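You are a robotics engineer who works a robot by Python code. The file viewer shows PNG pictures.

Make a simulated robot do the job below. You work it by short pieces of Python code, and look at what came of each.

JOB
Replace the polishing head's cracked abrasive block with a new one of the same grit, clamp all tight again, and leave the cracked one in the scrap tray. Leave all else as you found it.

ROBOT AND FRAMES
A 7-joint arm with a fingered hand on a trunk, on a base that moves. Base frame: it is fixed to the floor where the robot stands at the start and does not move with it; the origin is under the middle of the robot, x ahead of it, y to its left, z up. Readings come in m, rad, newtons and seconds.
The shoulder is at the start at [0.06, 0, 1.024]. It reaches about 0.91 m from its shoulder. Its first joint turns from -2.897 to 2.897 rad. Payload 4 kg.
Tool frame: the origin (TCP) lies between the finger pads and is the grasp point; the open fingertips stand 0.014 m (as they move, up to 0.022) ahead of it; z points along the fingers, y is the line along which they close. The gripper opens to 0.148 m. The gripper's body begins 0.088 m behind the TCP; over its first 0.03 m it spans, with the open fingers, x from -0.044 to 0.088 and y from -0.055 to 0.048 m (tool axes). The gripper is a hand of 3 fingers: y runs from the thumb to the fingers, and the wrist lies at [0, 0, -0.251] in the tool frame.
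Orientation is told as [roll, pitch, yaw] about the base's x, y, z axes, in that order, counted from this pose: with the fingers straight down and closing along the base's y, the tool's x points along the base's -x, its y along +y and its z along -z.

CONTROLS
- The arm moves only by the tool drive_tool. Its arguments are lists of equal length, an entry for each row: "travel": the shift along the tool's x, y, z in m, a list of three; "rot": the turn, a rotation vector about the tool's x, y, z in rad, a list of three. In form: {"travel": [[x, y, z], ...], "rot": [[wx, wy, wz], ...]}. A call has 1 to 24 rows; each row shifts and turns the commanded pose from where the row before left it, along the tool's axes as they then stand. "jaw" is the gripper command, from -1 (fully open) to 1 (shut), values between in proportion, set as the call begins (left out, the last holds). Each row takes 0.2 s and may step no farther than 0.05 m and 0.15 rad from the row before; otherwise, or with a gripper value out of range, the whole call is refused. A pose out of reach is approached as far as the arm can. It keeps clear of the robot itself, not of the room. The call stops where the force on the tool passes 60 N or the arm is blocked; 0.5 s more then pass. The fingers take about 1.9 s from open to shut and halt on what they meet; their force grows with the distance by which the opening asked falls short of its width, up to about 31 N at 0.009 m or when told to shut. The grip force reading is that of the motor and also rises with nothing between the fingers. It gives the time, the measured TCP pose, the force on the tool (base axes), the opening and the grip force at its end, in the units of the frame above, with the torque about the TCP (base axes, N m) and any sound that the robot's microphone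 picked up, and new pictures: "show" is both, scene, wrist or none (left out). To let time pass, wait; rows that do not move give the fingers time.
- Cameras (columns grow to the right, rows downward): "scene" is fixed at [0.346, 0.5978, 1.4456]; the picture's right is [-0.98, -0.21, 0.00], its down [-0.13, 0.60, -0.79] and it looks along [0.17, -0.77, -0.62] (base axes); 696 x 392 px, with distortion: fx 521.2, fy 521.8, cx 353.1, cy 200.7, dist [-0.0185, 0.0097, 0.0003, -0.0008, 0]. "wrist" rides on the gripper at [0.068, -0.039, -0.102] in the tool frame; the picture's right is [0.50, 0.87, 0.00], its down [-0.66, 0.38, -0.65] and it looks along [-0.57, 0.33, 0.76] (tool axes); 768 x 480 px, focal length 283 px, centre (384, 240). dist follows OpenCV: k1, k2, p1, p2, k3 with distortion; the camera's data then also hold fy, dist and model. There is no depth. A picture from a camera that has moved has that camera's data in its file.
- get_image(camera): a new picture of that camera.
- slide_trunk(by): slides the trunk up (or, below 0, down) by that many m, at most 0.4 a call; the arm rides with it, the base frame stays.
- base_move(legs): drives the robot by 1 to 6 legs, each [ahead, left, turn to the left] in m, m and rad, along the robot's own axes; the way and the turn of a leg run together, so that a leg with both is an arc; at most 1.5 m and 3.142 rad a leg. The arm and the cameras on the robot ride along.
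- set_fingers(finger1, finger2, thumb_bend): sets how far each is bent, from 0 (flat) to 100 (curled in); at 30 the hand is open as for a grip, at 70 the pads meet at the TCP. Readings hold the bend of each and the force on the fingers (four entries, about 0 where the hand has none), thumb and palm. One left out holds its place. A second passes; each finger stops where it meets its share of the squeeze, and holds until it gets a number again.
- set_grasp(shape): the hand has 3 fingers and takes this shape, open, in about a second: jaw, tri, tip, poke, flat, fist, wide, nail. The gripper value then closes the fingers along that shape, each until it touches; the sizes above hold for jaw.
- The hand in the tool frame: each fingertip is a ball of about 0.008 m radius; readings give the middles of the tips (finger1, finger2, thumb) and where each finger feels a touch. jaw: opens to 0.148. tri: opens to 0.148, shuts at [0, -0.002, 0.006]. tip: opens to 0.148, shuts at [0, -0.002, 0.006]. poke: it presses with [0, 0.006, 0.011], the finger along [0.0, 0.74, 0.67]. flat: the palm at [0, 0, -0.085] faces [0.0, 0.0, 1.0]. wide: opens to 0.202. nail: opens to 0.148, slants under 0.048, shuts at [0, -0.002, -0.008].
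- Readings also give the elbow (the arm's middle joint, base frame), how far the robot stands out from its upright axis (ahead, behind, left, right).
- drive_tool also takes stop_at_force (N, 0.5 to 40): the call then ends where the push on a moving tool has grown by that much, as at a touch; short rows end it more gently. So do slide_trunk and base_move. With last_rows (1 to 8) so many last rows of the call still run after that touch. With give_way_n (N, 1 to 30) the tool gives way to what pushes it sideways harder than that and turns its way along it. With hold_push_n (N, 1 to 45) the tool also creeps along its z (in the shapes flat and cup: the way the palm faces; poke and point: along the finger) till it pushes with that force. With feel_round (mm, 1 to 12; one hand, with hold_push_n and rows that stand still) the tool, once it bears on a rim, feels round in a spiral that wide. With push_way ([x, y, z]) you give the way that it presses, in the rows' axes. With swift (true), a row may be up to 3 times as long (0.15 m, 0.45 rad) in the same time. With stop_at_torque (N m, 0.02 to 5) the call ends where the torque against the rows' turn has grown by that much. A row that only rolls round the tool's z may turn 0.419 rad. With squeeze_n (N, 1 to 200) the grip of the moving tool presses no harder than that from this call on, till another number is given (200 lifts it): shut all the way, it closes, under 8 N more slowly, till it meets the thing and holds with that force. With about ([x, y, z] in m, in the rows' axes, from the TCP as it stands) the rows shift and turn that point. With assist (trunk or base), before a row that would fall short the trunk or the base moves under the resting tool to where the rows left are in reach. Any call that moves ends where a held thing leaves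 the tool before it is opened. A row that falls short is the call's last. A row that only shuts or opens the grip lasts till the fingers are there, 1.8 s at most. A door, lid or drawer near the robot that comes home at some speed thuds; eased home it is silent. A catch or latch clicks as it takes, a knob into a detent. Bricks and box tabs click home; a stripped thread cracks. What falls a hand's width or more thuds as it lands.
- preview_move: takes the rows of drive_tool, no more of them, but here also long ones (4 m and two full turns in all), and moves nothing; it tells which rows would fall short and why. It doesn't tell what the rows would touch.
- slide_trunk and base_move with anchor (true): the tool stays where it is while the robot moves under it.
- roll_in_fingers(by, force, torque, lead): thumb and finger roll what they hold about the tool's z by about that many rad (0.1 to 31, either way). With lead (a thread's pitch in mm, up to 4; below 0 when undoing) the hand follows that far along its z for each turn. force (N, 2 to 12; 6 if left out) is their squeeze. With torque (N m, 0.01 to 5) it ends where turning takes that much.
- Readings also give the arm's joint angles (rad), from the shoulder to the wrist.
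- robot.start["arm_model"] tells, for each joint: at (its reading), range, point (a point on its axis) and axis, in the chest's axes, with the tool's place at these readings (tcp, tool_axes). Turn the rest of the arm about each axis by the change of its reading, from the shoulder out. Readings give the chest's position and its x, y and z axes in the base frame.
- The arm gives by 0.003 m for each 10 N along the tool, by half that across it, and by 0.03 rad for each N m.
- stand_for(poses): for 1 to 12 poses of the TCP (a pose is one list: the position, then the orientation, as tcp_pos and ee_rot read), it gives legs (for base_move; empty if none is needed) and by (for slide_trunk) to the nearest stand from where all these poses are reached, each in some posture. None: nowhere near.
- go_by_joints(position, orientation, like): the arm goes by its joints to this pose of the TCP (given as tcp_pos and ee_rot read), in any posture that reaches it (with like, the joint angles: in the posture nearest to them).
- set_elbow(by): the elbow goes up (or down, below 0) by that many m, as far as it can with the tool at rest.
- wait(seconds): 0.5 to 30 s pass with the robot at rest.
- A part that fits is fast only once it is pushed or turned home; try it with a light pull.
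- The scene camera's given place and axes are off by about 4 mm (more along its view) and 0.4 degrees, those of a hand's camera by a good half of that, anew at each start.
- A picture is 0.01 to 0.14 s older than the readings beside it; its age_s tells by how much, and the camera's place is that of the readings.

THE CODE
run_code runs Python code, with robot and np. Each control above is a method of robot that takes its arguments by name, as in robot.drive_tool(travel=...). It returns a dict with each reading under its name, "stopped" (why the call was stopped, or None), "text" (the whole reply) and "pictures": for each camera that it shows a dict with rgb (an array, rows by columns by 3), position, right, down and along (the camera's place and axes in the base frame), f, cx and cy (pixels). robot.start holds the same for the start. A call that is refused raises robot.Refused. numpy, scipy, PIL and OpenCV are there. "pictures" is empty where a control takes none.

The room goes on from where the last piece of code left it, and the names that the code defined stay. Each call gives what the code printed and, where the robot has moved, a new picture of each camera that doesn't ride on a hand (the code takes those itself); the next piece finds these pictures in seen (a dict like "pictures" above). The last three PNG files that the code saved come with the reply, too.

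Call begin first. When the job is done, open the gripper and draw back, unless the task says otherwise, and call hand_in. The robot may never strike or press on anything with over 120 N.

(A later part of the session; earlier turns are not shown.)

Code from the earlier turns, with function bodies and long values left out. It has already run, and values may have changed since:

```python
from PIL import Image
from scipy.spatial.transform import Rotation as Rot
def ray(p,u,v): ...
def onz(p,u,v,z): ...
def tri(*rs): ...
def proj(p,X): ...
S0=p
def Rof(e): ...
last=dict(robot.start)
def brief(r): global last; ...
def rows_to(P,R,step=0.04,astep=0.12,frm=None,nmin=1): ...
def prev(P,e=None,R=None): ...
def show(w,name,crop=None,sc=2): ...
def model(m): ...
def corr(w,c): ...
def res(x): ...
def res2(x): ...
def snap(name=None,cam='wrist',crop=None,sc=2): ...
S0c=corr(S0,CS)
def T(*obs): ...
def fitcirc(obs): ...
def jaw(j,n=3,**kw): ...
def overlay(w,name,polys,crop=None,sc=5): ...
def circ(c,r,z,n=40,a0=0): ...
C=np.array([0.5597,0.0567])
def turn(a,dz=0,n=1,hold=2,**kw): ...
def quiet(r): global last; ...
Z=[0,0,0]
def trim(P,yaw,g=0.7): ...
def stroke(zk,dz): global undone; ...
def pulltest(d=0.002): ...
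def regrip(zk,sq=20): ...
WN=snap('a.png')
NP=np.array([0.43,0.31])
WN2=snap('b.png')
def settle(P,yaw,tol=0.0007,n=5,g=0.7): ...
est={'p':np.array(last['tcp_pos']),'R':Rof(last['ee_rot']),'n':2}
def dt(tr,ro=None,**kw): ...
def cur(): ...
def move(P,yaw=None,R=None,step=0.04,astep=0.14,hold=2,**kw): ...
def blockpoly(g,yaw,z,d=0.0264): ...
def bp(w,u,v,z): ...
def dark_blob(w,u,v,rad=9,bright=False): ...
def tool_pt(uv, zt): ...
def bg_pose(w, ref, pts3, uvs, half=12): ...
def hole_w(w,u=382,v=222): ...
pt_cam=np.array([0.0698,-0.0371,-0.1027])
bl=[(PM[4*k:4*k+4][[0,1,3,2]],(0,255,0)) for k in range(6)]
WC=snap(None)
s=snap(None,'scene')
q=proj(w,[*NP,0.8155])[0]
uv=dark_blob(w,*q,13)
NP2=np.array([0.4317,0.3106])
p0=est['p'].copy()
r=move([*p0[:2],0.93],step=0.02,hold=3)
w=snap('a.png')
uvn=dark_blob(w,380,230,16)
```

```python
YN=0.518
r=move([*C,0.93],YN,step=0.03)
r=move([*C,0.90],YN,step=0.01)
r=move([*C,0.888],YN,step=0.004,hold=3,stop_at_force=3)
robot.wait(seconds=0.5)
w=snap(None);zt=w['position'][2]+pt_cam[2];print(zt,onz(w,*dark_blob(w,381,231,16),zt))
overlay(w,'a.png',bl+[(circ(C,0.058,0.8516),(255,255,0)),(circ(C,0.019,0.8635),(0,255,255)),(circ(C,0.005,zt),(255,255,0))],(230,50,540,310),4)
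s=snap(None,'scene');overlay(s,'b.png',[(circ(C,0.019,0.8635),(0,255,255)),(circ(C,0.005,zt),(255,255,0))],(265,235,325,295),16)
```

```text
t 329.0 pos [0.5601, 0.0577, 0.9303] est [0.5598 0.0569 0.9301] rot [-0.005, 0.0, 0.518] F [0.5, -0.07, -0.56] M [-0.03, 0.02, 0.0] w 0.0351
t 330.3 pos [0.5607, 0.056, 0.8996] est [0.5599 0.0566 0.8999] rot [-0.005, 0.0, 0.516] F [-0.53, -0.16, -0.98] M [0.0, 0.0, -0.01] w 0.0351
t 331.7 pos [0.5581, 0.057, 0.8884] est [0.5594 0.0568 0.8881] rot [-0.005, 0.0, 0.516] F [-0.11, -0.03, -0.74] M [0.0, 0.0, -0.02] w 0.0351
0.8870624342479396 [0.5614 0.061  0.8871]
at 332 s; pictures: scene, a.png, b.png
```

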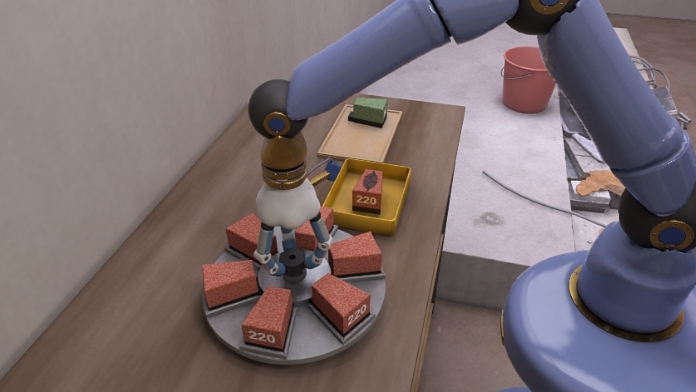

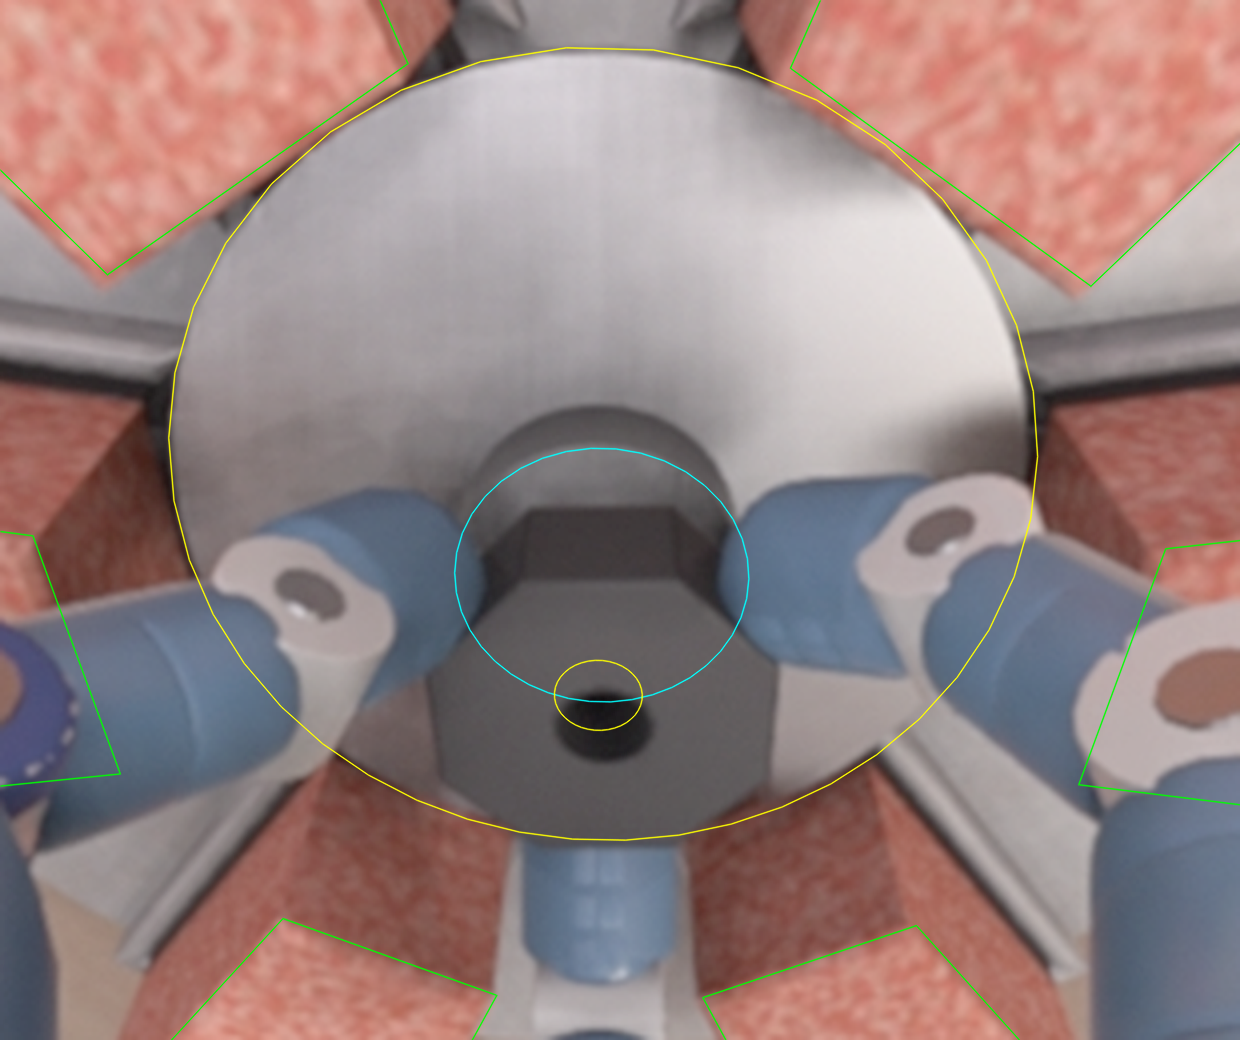

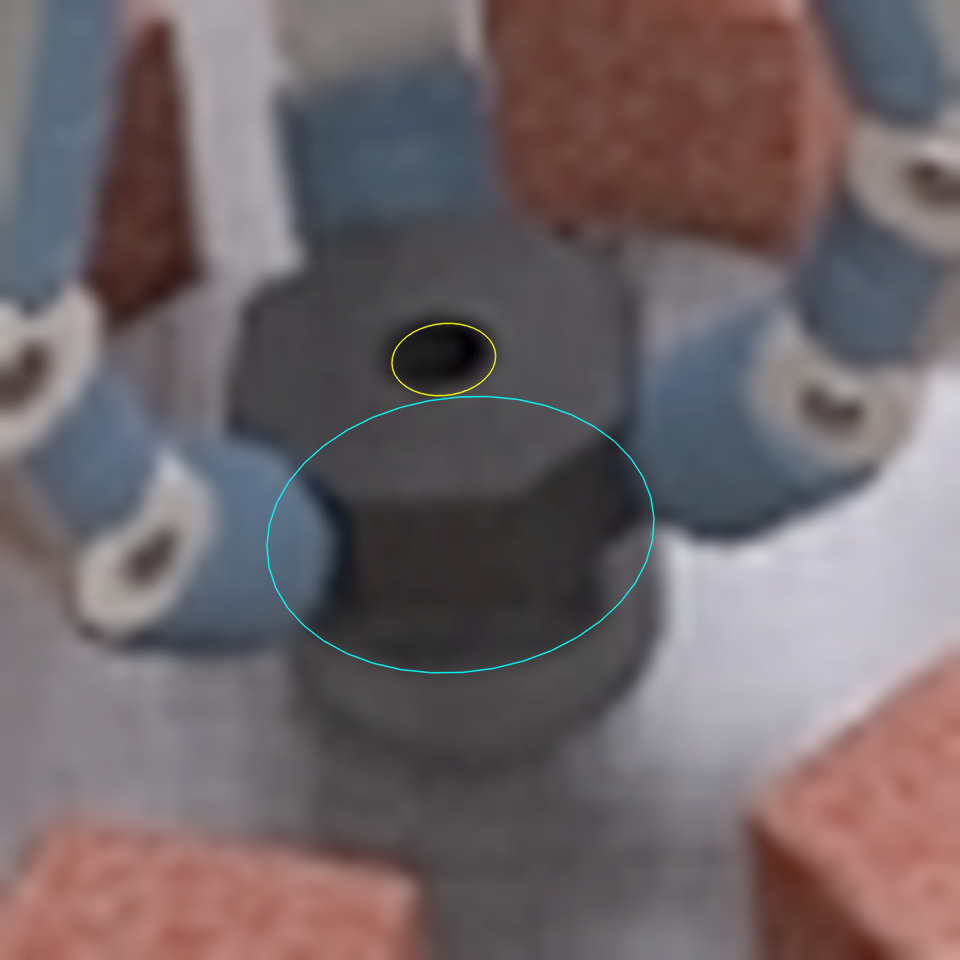

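```python
def nut_xyz():
    w=snap(None);s=snap(None,'scene')
    uw=dark_blob(w,381,231,16);zt=w['position'][2]+pt_cam[2]
    q=proj(s,[*C,zt+0.002])[0];us=dark_blob(s,q[0]-0.5,q[1]-0.5,5)
    X,e=tri(ray(w,*uw),ray(s,*us));print('nut',X,np.array(e)*1000,'zt',round(zt,4),us);return X
X=nut_xyz()
print('first',dark_blob(S0c,292.5,260.6,5),onz(S0c,*dark_blob(S0c,292.5,260.6,5),0.8785))
```

```text
nut [0.5598 0.0588 0.8901] [0.3132 0.3132] zt 0.8871 (np.float64(292.3167701850741), np.float64(257.08036634594583))
first (np.float64(293.0928401580137), np.float64(261.0647693929622)) [0.56   0.056  0.8785]
at 332 s; pictures: none, as the robot has not moved
```

```python
G4=est['p'][:2]+[0.0,-0.002]
r=move([*G4,0.8865],YN,step=0.002,hold=3)
X=nut_xyz()
r=move([*G4,0.878],YN,step=0.0007,hold=0,stop_at_force=3)
r=dt([Z]*3);brief(r);print(r['mean force'])
X=nut_xyz()
w=snap('a.png')
```

```text
t 333.3 pos [0.5597, 0.0553, 0.8887] est [0.5594 0.0549 0.8869] rot [0.004, -0.003, 0.52] F [-0.23, -0.04, -0.24] M [-0.01, 0.0, -0.01] w 0.0351
nut [0.5605 0.0578 0.889 ] [0.709 0.709] zt 0.8866 (np.float64(292.32329053774026), np.float64(257.13061597181223))
STOP stopped in row 9: the force on the tool changed by as much as was asked; the commanded pose now lies on the row's line, as far along as the tool got
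t 335.7 pos [0.5588, 0.0543, 0.8842] est [0.5593 0.0547 0.8842] rot [0.002, -0.003, 0.52] F [-0.1, -1.1, 1.2] M [-0.02, 0.0, 0.02] w 0.0343
t 336.8 stop None pos [0.559, 0.0541, 0.8843] rot [0.002, -0.001, 0.518] F [-1.6, -0.8, 0.4] M [-0.04, 0.01, -0.02] w 0.0337 ff 13.7
[-1.31, -1.16, 1.06]
nut [0.56   0.0562 0.8843] [0.1435 0.1435] zt 0.8829 (np.float64(292.67069807312237), np.float64(258.4406333133904))
at 337 s; pictures: scene, a.png
```

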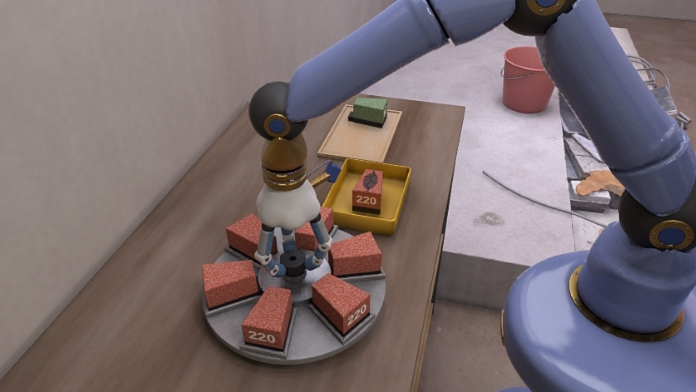

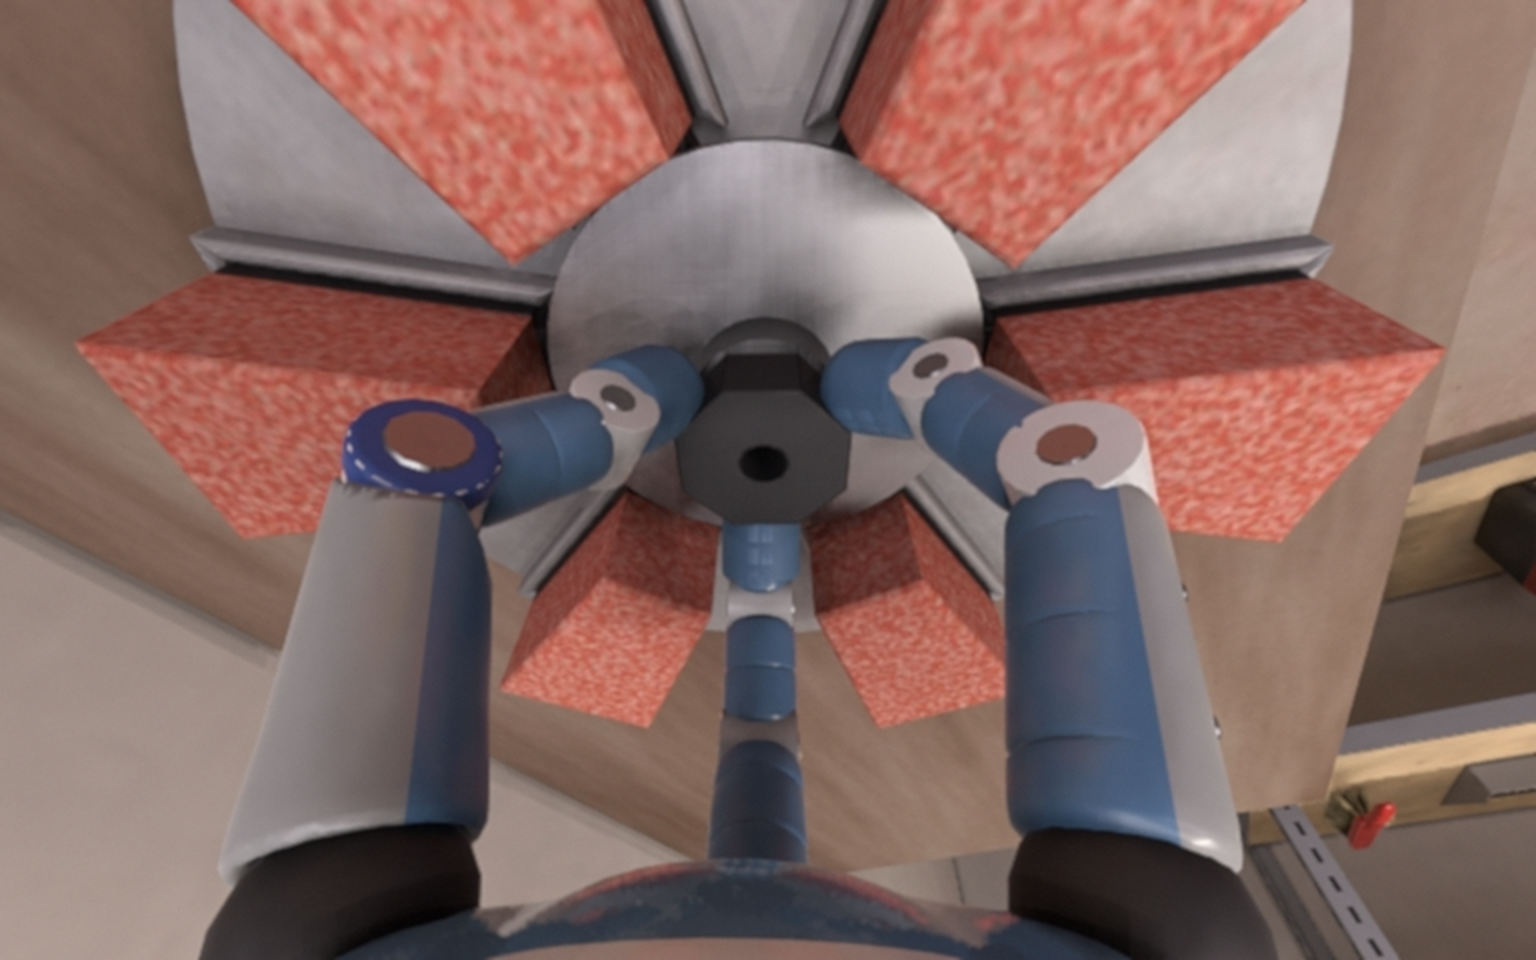

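```python
def spin(a,dz,n,ab=(0,0),hold=3,**kw):
    A=np.array([*ab,0.]);t=A-Rot.from_rotvec([0,0,a/n]).apply(A)+[0,0,dz/n]
    y0=Rof(last['ee_rot'])
    r=dt([t]*n+[Z]*hold,[[0,0,a/n]]*n+[Z]*hold,**kw)
    print('   ',r['t'],r['tcp_pos'],r['ee_rot'],r['width'],r.get('mean force'),r['moment'])
    return r
r=dt([[0,0,0.001]]+[Z]*3);print(r['mean force'])
done=0
for i in range(7):
    r=spin(0.7853 if i<6 else 0.5,0.00015,3,(-0.0011,0.001),stop_at_torque=0.25)
    if r['stopped'] or np.hypot(*r['mean force'][:2])>10: break
    done+=0.7853 if i<6 else 0.5
print(done)
r=dt([[0,0,-0.001]]*3+[Z]*3);print('pull',r['tcp_pos'],r['mean force'])
w=snap('a.png')
```

```text
[-2.63, -1.24, 2.55]
    339.2 [0.5576, 0.0547, 0.8836] [-0.001, 0.002, -0.266] 0.0339 [-3.17, -0.69, 2.81] [0.0, 0.07, 0.04]
    340.5 [0.5573, 0.0569, 0.8834] [0.002, 0.003, -1.054] 0.0339 [-3.39, 0.51, 1.81] [0.02, 0.06, 0.04]
    341.8 [0.5595, 0.0582, 0.8829] [-0.006, 0.004, -1.834] 0.034 [-3.12, 3.48, 2.55] [0.05, 0.03, 0.02]
    343.2 [0.5603, 0.0585, 0.8833] [-0.001, -0.001, -2.622] 0.034 [-1.41, 4.28, -0.44] [0.08, 0.01, 0.02]
    344.7 [0.5618, 0.0566, 0.8836] [-0.003, 0.002, 2.874] 0.0343 [-0.93, 2.28, 0.15] [0.04, 0.06, 0.03]
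    346.4 [0.5616, 0.0556, 0.8822] [-0.005, -0.002, 2.083] 0.0339 [-0.13, 2.72, -0.07] [-0.01, -0.02, 0.04]
    348.1 [0.5623, 0.0541, 0.8821] [-0.002, 0.001, 1.589] 0.0342 [0.57, 0.38, -1.72] [-0.03, -0.01, 0.01]
5.2118
pull [0.5615, 0.055, 0.8822] [-0.74, -0.78, -7.87]
at 350 s; pictures: scene, a.png
```

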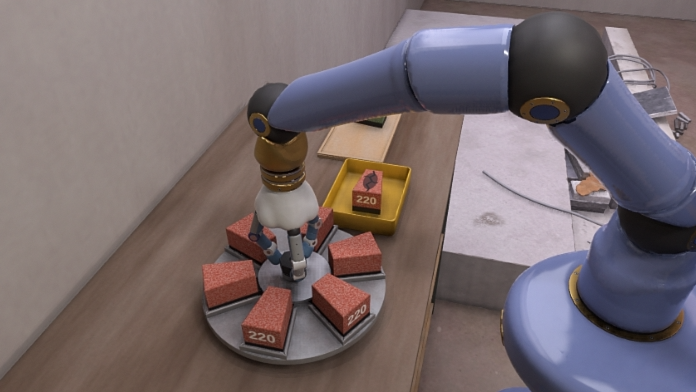

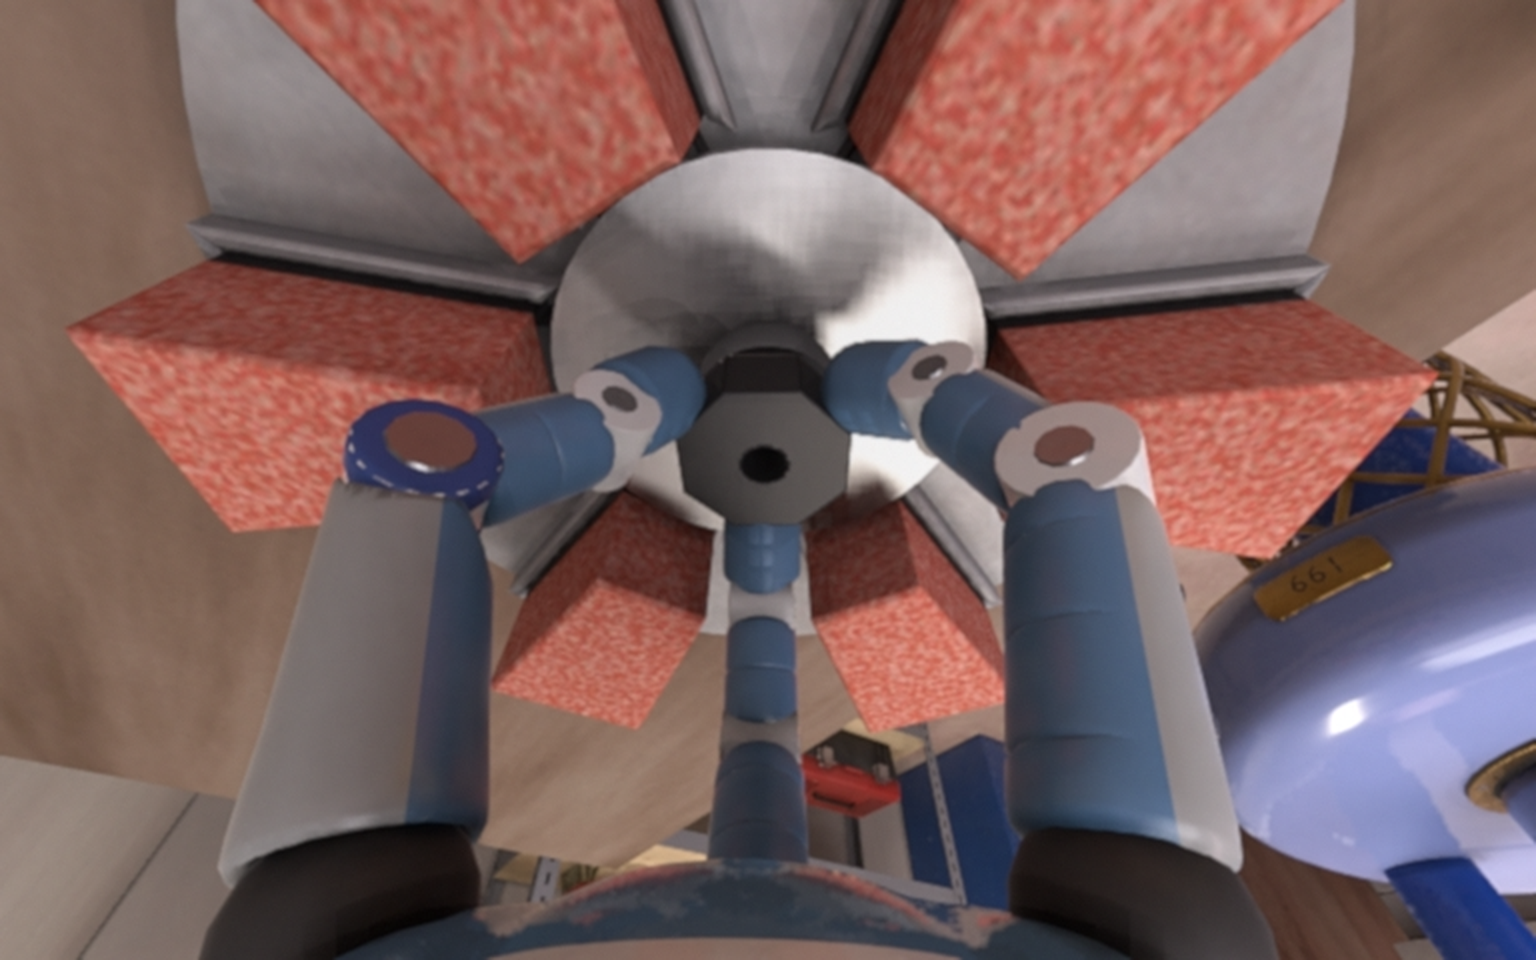

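```python
r=dt([[0,0,0.0012]]*3+[Z]*3);print(r['mean force'])
YR=0.803
CN=np.array([0.5599,0.0564])
def rewind(zk,sq=22):
    dt([Z]*3,jaw=0.28)
    y=np.arctan2(-est['R'][1,0],-est['R'][0,0])
    a=(YR-y)%(2*np.pi)
    n=int(np.ceil(a/0.4))
    r=dt([Z]*n+[Z],[[0,0,-a/n]]*n+[Z])
    move([*CN,zk],YR)
    r=dt([Z]*5,jaw=1.0,squeeze_n=sq)
    print('grip',r['tcp_pos'],r['ee_rot'],r['width'],r.get('mean force'),r['fingertips'])
    return r
zk=0.8818
tight=False
for k in range(3):
    rewind(zk)
    for i in range(3):
        r=spin(4.712/3,0.0004,6,stop_at_torque=0.15)
        if r['stopped'] or np.hypot(*r['mean force'][:2])>14: tight=True;break
        done+=4.712/3
    if tight: break
    zk-=0.0011
print(done)
w=snap('a.png');X=nut_xyz()
```

```text
[2.09, 0.23, 2.5]
t 357.0 pos [0.5594, 0.0555, 0.8822] est [0.5598 0.0562 0.8819] rot [-0.003, 0.0, 0.801] F [-0.1, 0.04, 0.66] M [0.02, -0.02, -0.01] w 0.0533
grip [0.5609, 0.0553, 0.8801] [-0.002, 0.001, 0.8] 0.0356 [-0.27, -0.77, 0.02] [[0.0223, 0.0123, 0.0061], [-0.022, 0.0114, 0.0059], [0.0003, -0.0242, 0.0049]]
    361.0 [0.5586, 0.056, 0.8798] [-0.001, 0.002, -0.774] 0.0354 [-4.35, -1.39, -0.17] [0.0, 0.05, 0.06]
    363.0 [0.5594, 0.0574, 0.881] [-0.006, 0.0, -2.335] 0.0349 [-1.13, 2.14, -0.08] [0.0, 0.02, 0.02]
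    365.3 [0.561, 0.0569, 0.8791] [-0.002, -0.004, 2.376] 0.0345 [0.08, -0.62, 0.67] [0.0, -0.03, 0.05]
t 370.6 pos [0.5608, 0.0558, 0.8803] est [0.5601 0.0563 0.8806] rot [0.001, 0.003, 0.801] F [0.03, 0.03, -0.44] M [-0.05, 0.01, 0.02] w 0.0526
grip [0.5591, 0.0564, 0.8801] [0.001, 0.003, 0.801] 0.0356 [-0.14, -0.28, 0.19] [[0.0219, 0.0116, 0.0056], [-0.0211, 0.0122, 0.0062], [-0.0002, -0.026, 0.007]]
    374.9 [0.5595, 0.0565, 0.8798] [-0.003, 0.002, -0.763] 0.0354 [-1.18, 0.38, 0.05] [0.02, -0.01, 0.03]
    377.5 [0.56, 0.0563, 0.8785] [-0.001, 0.002, -2.332] 0.0357 [-0.37, -0.1, 0.18] [0.03, 0.0, 0.0]
    379.8 [0.5605, 0.0556, 0.8777] [0.002, 0.002, 2.377] 0.0358 [-0.06, -0.79, -0.27] [-0.03, -0.01, 0.04]
t 385.1 pos [0.5599, 0.0561, 0.8795] est [0.5599 0.0563 0.8796] rot [0.001, 0.004, 0.798] F [-0.16, -0.26, -0.19] M [0.01, 0.0, -0.01] w 0.0526
grip [0.559, 0.0563, 0.8795] [0.003, 0.004, 0.798] 0.0361 [-0.59, -0.46, 0.24] [[0.0224, 0.0114, 0.0061], [-0.0218, 0.0121, 0.0063], [-0.0004, -0.0254, 0.0048]]
    389.0 [0.5588, 0.0572, 0.8792] [-0.001, 0.002, -0.774] 0.0366 [-3.77, -1.02, 0.0] [0.01, 0.03, 0.05]
    391.1 [0.5598, 0.0571, 0.8787] [-0.002, -0.004, -2.34] 0.0361 [-0.35, 0.62, -0.23] [0.0, -0.01, 0.02]
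    393.2 [0.5611, 0.0557, 0.8779] [0.003, 0.0, 2.373] 0.0364 [0.76, -2.33, 0.09] [-0.03, 0.02, 0.03]
19.3478
nut [0.5592 0.0566 0.8812] [0.6616 0.6616] zt 0.8777 (np.float64(292.9490993936426), np.float64(260.45406661717436))
at 393 s; pictures: scene, a.png
```

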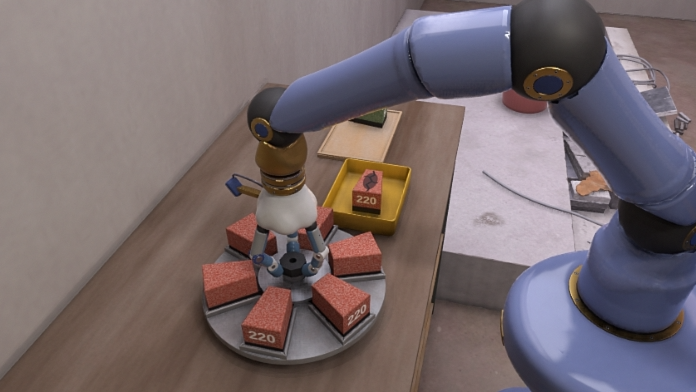

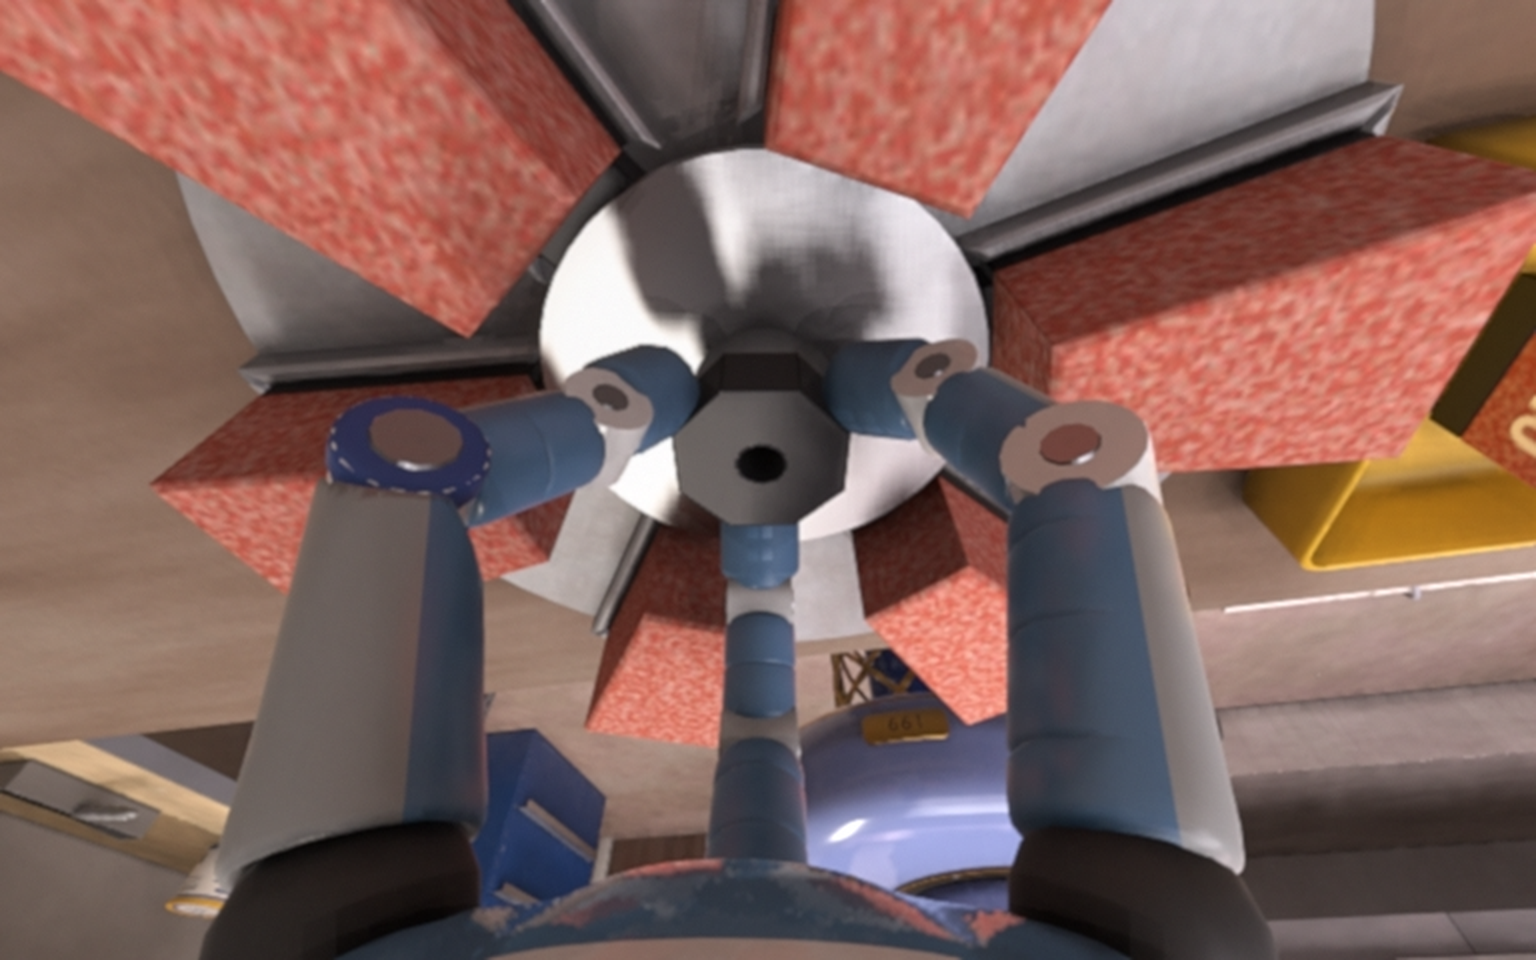

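```python
zk=0.8783
tight=False
for k in range(3):
    rewind(zk,31)
    for i in range(6):
        r=spin(4.712/6,0.0002,6,stop_at_torque=0.12)
        if r['stopped'] or np.hypot(*r['mean force'][:2])>14 or r['moment'][2]>0.15: tight=True;break
        done+=4.712/6
    if tight: break
    zk=max(zk-0.0011,0.877)
print(done)
print(r['text'])
w=snap('a.png');X=nut_xyz()
```

```text
t 398.3 pos [0.5602, 0.0564, 0.8793] est [0.56   0.0564 0.8785] rot [-0.007, -0.002, 0.801] F [-0.03, -0.1, 0.06] M [-0.01, 0.05, 0.0] w 0.053
grip [0.5606, 0.0559, 0.8786] [-0.006, -0.003, 0.8] 0.0355 [0.49, -1.07, 0.07] [[0.0223, 0.0138, 0.0048], [-0.0207, 0.0126, 0.0044], [-0.0008, -0.023, 0.0053]]
    402.2 [0.5602, 0.0563, 0.8777] [0.002, -0.004, 0.019] 0.0355 [-0.68, -4.87, 0.0] [-0.06, -0.03, 0.05]
    404.1 [0.5591, 0.0565, 0.877] [-0.002, -0.004, -0.767] 0.0356 [-1.47, -2.64, -0.26] [-0.04, -0.03, 0.05]
    406.0 [0.5588, 0.0562, 0.8778] [-0.001, 0.0, -1.556] 0.0354 [-3.41, -1.18, -0.1] [-0.04, 0.02, 0.04]
    407.9 [0.5604, 0.0571, 0.8773] [-0.002, -0.002, -2.344] 0.0354 [-3.66, 0.72, 0.06] [-0.04, 0.07, 0.0]
    409.8 [0.5599, 0.0571, 0.8779] [-0.006, -0.005, -3.127] 0.0354 [-1.35, 1.53, 0.2] [0.03, 0.01, 0.03]
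    411.7 [0.5603, 0.0566, 0.8777] [-0.004, -0.003, 2.371] 0.0355 [2.0, 1.67, -0.12] [0.01, 0.02, 0.03]
t 416.8 pos [0.5597, 0.0561, 0.8765] est [0.5599 0.0563 0.8771] rot [0.003, -0.001, 0.804] F [0.16, -0.24, -0.05] M [0.01, -0.01, 0.05] w 0.0533
grip [0.5604, 0.0559, 0.8772] [0.004, 0.0, 0.804] 0.0358 [-0.04, -0.61, 0.14] [[0.0224, 0.0115, 0.0062], [-0.0206, 0.0122, 0.005], [0.0, -0.0239, 0.0042]]
    420.7 [0.5601, 0.0557, 0.877] [0.004, 0.002, 0.019] 0.0359 [-1.75, -1.56, 0.15] [0.05, 0.0, 0.04]
STOP stopped in row 6: the torque grew by the amount asked; the commanded pose is now the measured one
    422.4 [0.5581, 0.0568, 0.8763] [0.005, -0.002, -0.609] 0.0359 None [-0.01, 0.03, 0.04]
24.845133333333337
t: 422.4
tcp_pos: [0.5581, 0.0568, 0.8763]
ee_rot: [0.005, -0.002, -0.609]
contact_force: [-2.5, -0.9, 0.2]
moment: [-0.01, 0.03, 0.04]
width: 0.0359
finger_force: 30.8
shape: tri
bend: [61.0, 62.0, 60.0]
finger forces: [27.0, 32.4, 0.0, 0.1, 29.3, 0.1]
fingertips: [[0.0208, 0.0132, 0.0053], [-0.0206, 0.0122, 0.005], [0.0, -0.0239, 0.0042]]
touch: [[0.0167, 0.0116, 0.0053], [-0.0176, 0.0102, 0.0054], [-0.0013, -0.0195, 0.0053]]
joint angles: [-0.052, 0.585, 0.079, 1.602, -0.051, 0.951, -0.815]
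elbow: [0.2747, 0.0149, 1.281]
joints allow a turn about the tool's z of: [4.538, -2.793]
trunk travel left (down, up): [-0.458, 0.132]
robot x, y, heading: [-0.0009, -0.0009, -0.003]
stands out: [0.624, 0.285, 0.317, 0.261]
chest position: [0.0003, 0.0001, 1.0217]
chest axes: [[1.0, 0.0, 0.0001], [0.0, 1.0, -0.0001], [-0.0001, 0.0001, 1.0]]
stopped in row 6: the torque grew by the amount asked; the commanded pose is now the measured one
nut [0.5661 0.0554 0.874 ] [0.5526 0.5526] zt 0.8752 (np.float64(289.43203423031514), np.float64(261.9933597235912))
at 422 s; pictures: scene, a.png
```

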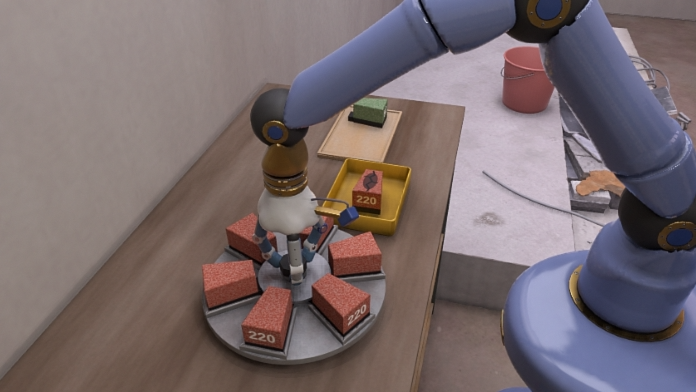

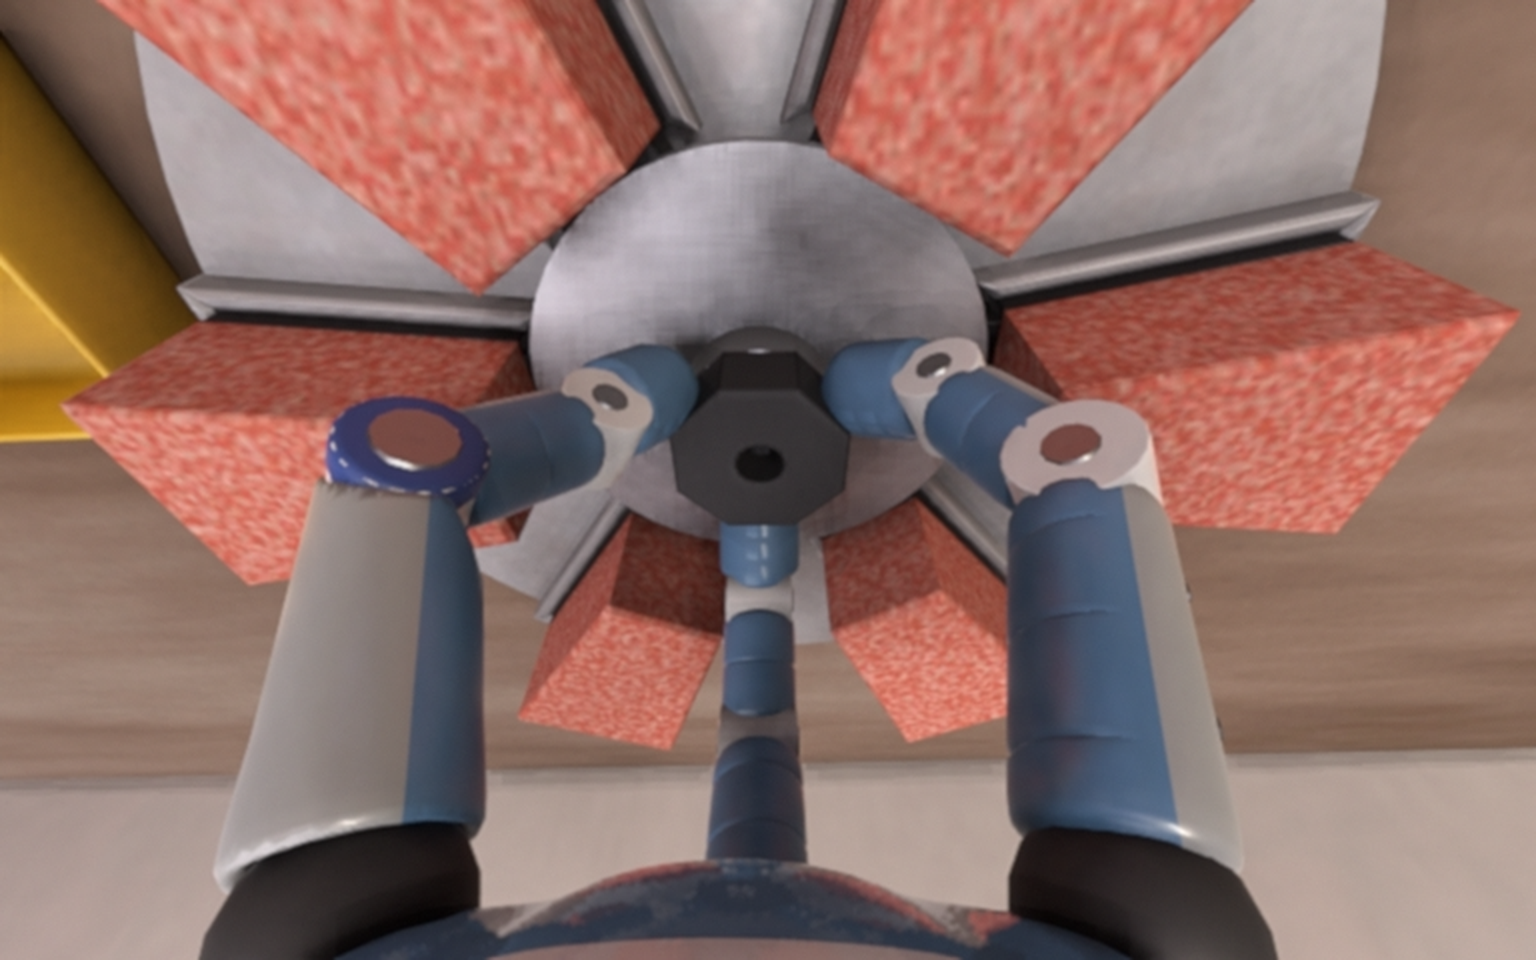

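```python
est['R']=Rof(last['ee_rot'])
def mom(n=3):
    return np.mean([dt([Z])['moment'][2] for i in range(n)])
for i in range(10):
    r=spin(0.015,0,1,hold=2)
    m=mom();print('  torque',round(m,3))
    if r['stopped'] or m>0.35: break
w=snap('a.png')
```

```text
423.1 [0.5581, 0.0567, 0.8764] [0.007, -0.002, -0.619] 0.0359 [-1.06, -0.54, -0.32] [-0.01, 0.0, 0.1]
  torque 0.12
    424.8 [0.5581, 0.0567, 0.8764] [0.006, -0.003, -0.627] 0.0359 [-1.14, -0.28, -0.19] [-0.01, -0.03, 0.21]
  torque 0.19
    427.0 [0.5581, 0.0567, 0.8762] [0.005, -0.005, -0.646] 0.036 [-0.59, -0.49, 0.6] [-0.04, -0.01, 0.28]
  torque 0.28
    428.6 [0.5582, 0.0569, 0.8762] [0.003, -0.005, -0.656] 0.036 [-2.43, -2.52, 1.09] [-0.03, 0.0, 0.23]
  torque 0.263
    430.4 [0.5582, 0.057, 0.8761] [0.004, -0.005, -0.675] 0.036 [-2.25, -3.01, 2.91] [0.03, 0.03, 0.24]
  torque 0.263
    432.0 [0.5582, 0.057, 0.8762] [0.001, -0.002, -0.685] 0.036 [-2.58, -2.39, 1.71] [0.02, -0.03, 0.28]
  torque 0.267
    433.6 [0.5582, 0.057, 0.8762] [0.0, -0.002, -0.702] 0.036 [-2.65, -1.74, 0.7] [0.01, 0.01, 0.3]
  torque 0.283
    435.2 [0.558, 0.057, 0.8761] [0.001, -0.002, -0.717] 0.036 [-0.63, -1.33, 2.7] [-0.01, -0.03, 0.33]
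  torque 0.323
    436.8 [0.558, 0.057, 0.8761] [-0.001, -0.001, -0.729] 0.0363 [-0.03, -1.43, 2.14] [0.03, 0.02, 0.33]
  torque 0.317
    438.4 [0.558, 0.0569, 0.8761] [-0.001, -0.001, -0.747] 0.0363 [-0.02, -0.32, 1.02] [0.04, 0.02, 0.34]
  torque 0.303
at 439 s; pictures: scene, a.png
```

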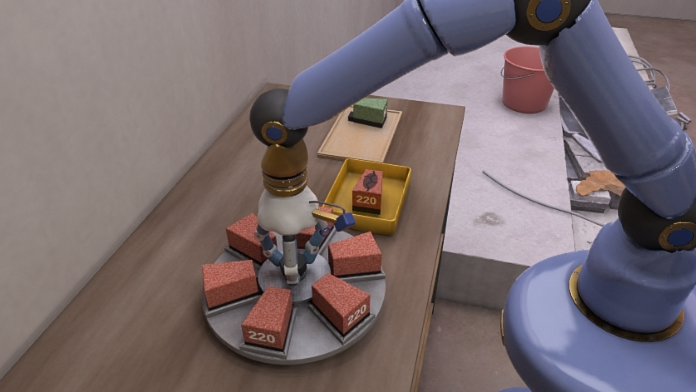

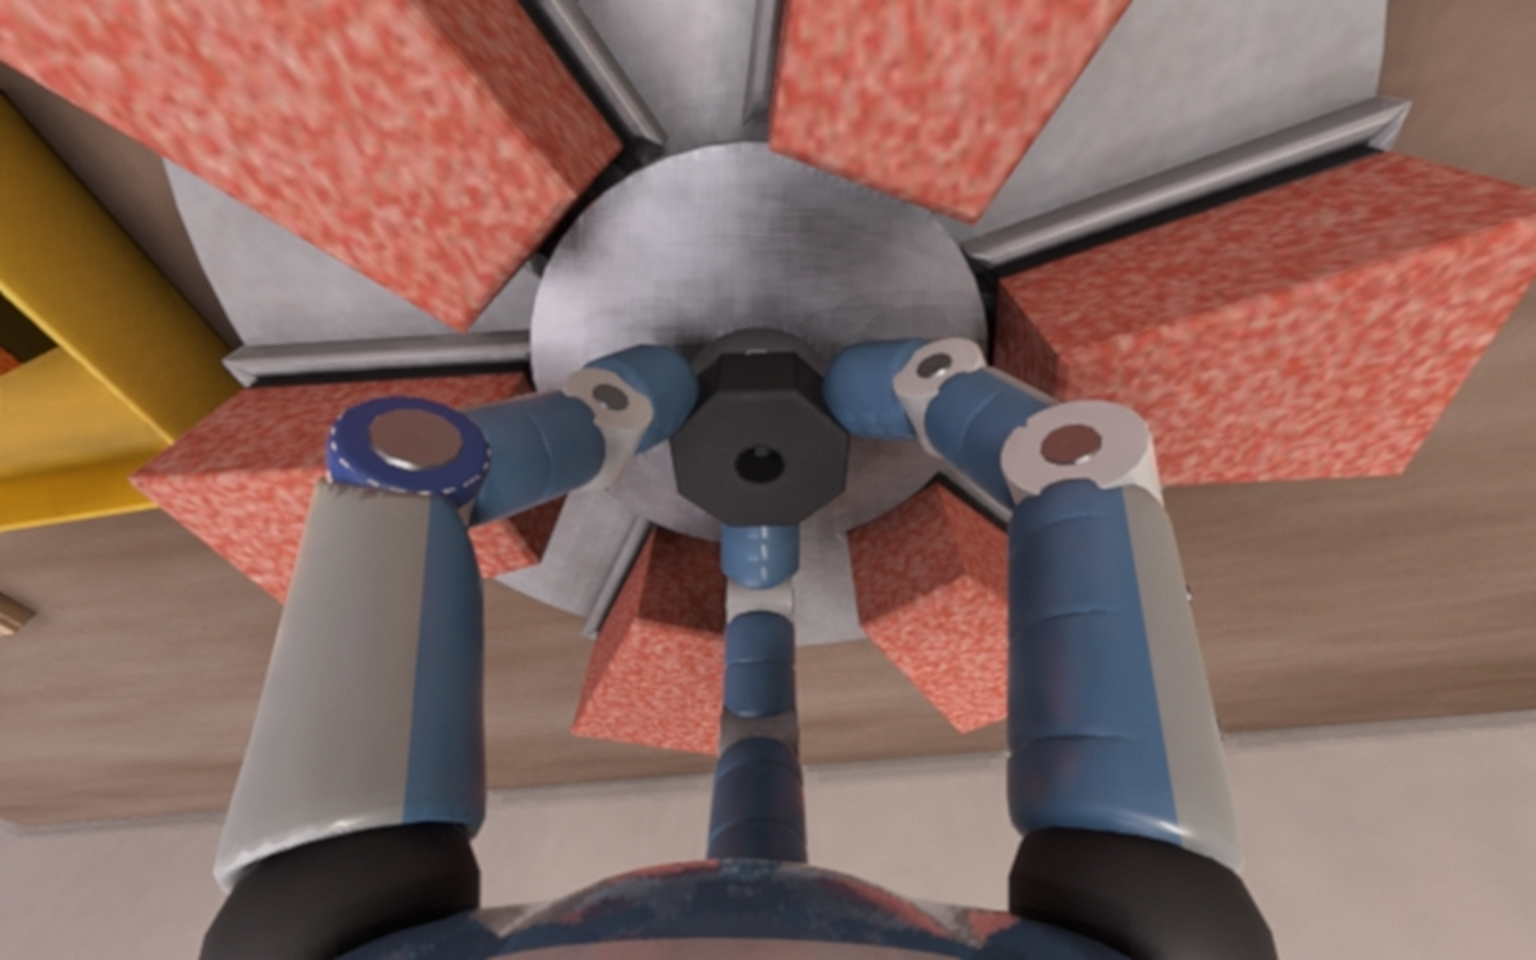

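```python
for i in range(12):
    r=spin(0.025,0,1,hold=2)
    m=mom();print('  torque',round(m,3))
    if r['stopped'] or m>0.48 or m<0.2: break
w=snap('a.png')
s=snap(None,'scene')
d=np.abs(s['rgb'].astype(int)-S0['rgb'].astype(int)).sum(2)
Image.fromarray(np.clip(d*2,0,255).astype(np.uint8)).crop((180,80,440,380)).resize((780,900)).save('b.png')
```

```text
440.2 [0.558, 0.057, 0.8761] [0.0, 0.0, -0.771] 0.0363 [-0.35, -0.45, 0.76] [0.0, 0.01, 0.32]
  torque 0.31
    441.8 [0.558, 0.057, 0.8761] [0.0, 0.001, -0.796] 0.0363 [0.46, -0.29, 0.85] [0.0, 0.03, 0.38]
  torque 0.313
    443.4 [0.558, 0.057, 0.876] [0.001, -0.001, -0.822] 0.0363 [0.01, -0.54, 2.57] [0.02, 0.01, 0.35]
  torque 0.35
    445.0 [0.5582, 0.0571, 0.8761] [-0.001, 0.002, -0.846] 0.0363 [-2.14, -1.17, 1.32] [-0.05, 0.03, 0.36]
  torque 0.373
    446.8 [0.5581, 0.057, 0.8761] [0.0, 0.001, -0.869] 0.0362 [-0.5, -0.91, 0.86] [0.02, 0.01, 0.4]
  torque 0.383
    448.4 [0.5581, 0.057, 0.8761] [-0.002, 0.002, -0.892] 0.0367 [-0.51, -0.27, 0.55] [-0.02, 0.02, 0.4]
  torque 0.387
    450.0 [0.5581, 0.057, 0.8761] [0.0, 0.001, -0.916] 0.0367 [-0.42, -0.5, 0.32] [0.03, -0.01, 0.39]
  torque 0.433
    451.6 [0.5582, 0.0572, 0.8762] [-0.001, 0.003, -0.941] 0.0362 [-1.99, -2.66, 1.3] [0.03, 0.01, 0.45]
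  torque 0.43
    453.2 [0.5581, 0.0571, 0.8762] [0.002, -0.001, -0.973] 0.0362 [-0.93, -1.5, -0.04] [0.0, 0.03, 0.46]
  torque 0.463
    455.0 [0.558, 0.057, 0.8761] [0.002, 0.002, -0.992] 0.0362 [-0.23, -0.53, 0.28] [0.0, 0.04, 0.46]
  torque 0.463
    456.7 [0.5579, 0.0571, 0.8761] [0.0, 0.003, -1.016] 0.0359 [-0.84, -0.22, 0.8] [0.02, 0.01, 0.33]
  torque 0.293
    459.5 [0.5576, 0.0572, 0.876] [0.0, 0.002, -1.047] 0.0363 [-1.18, 0.1, 2.89] [0.01, -0.02, 0.24]
  torque 0.153
at 462 s; pictures: scene, a.png, b.png
```

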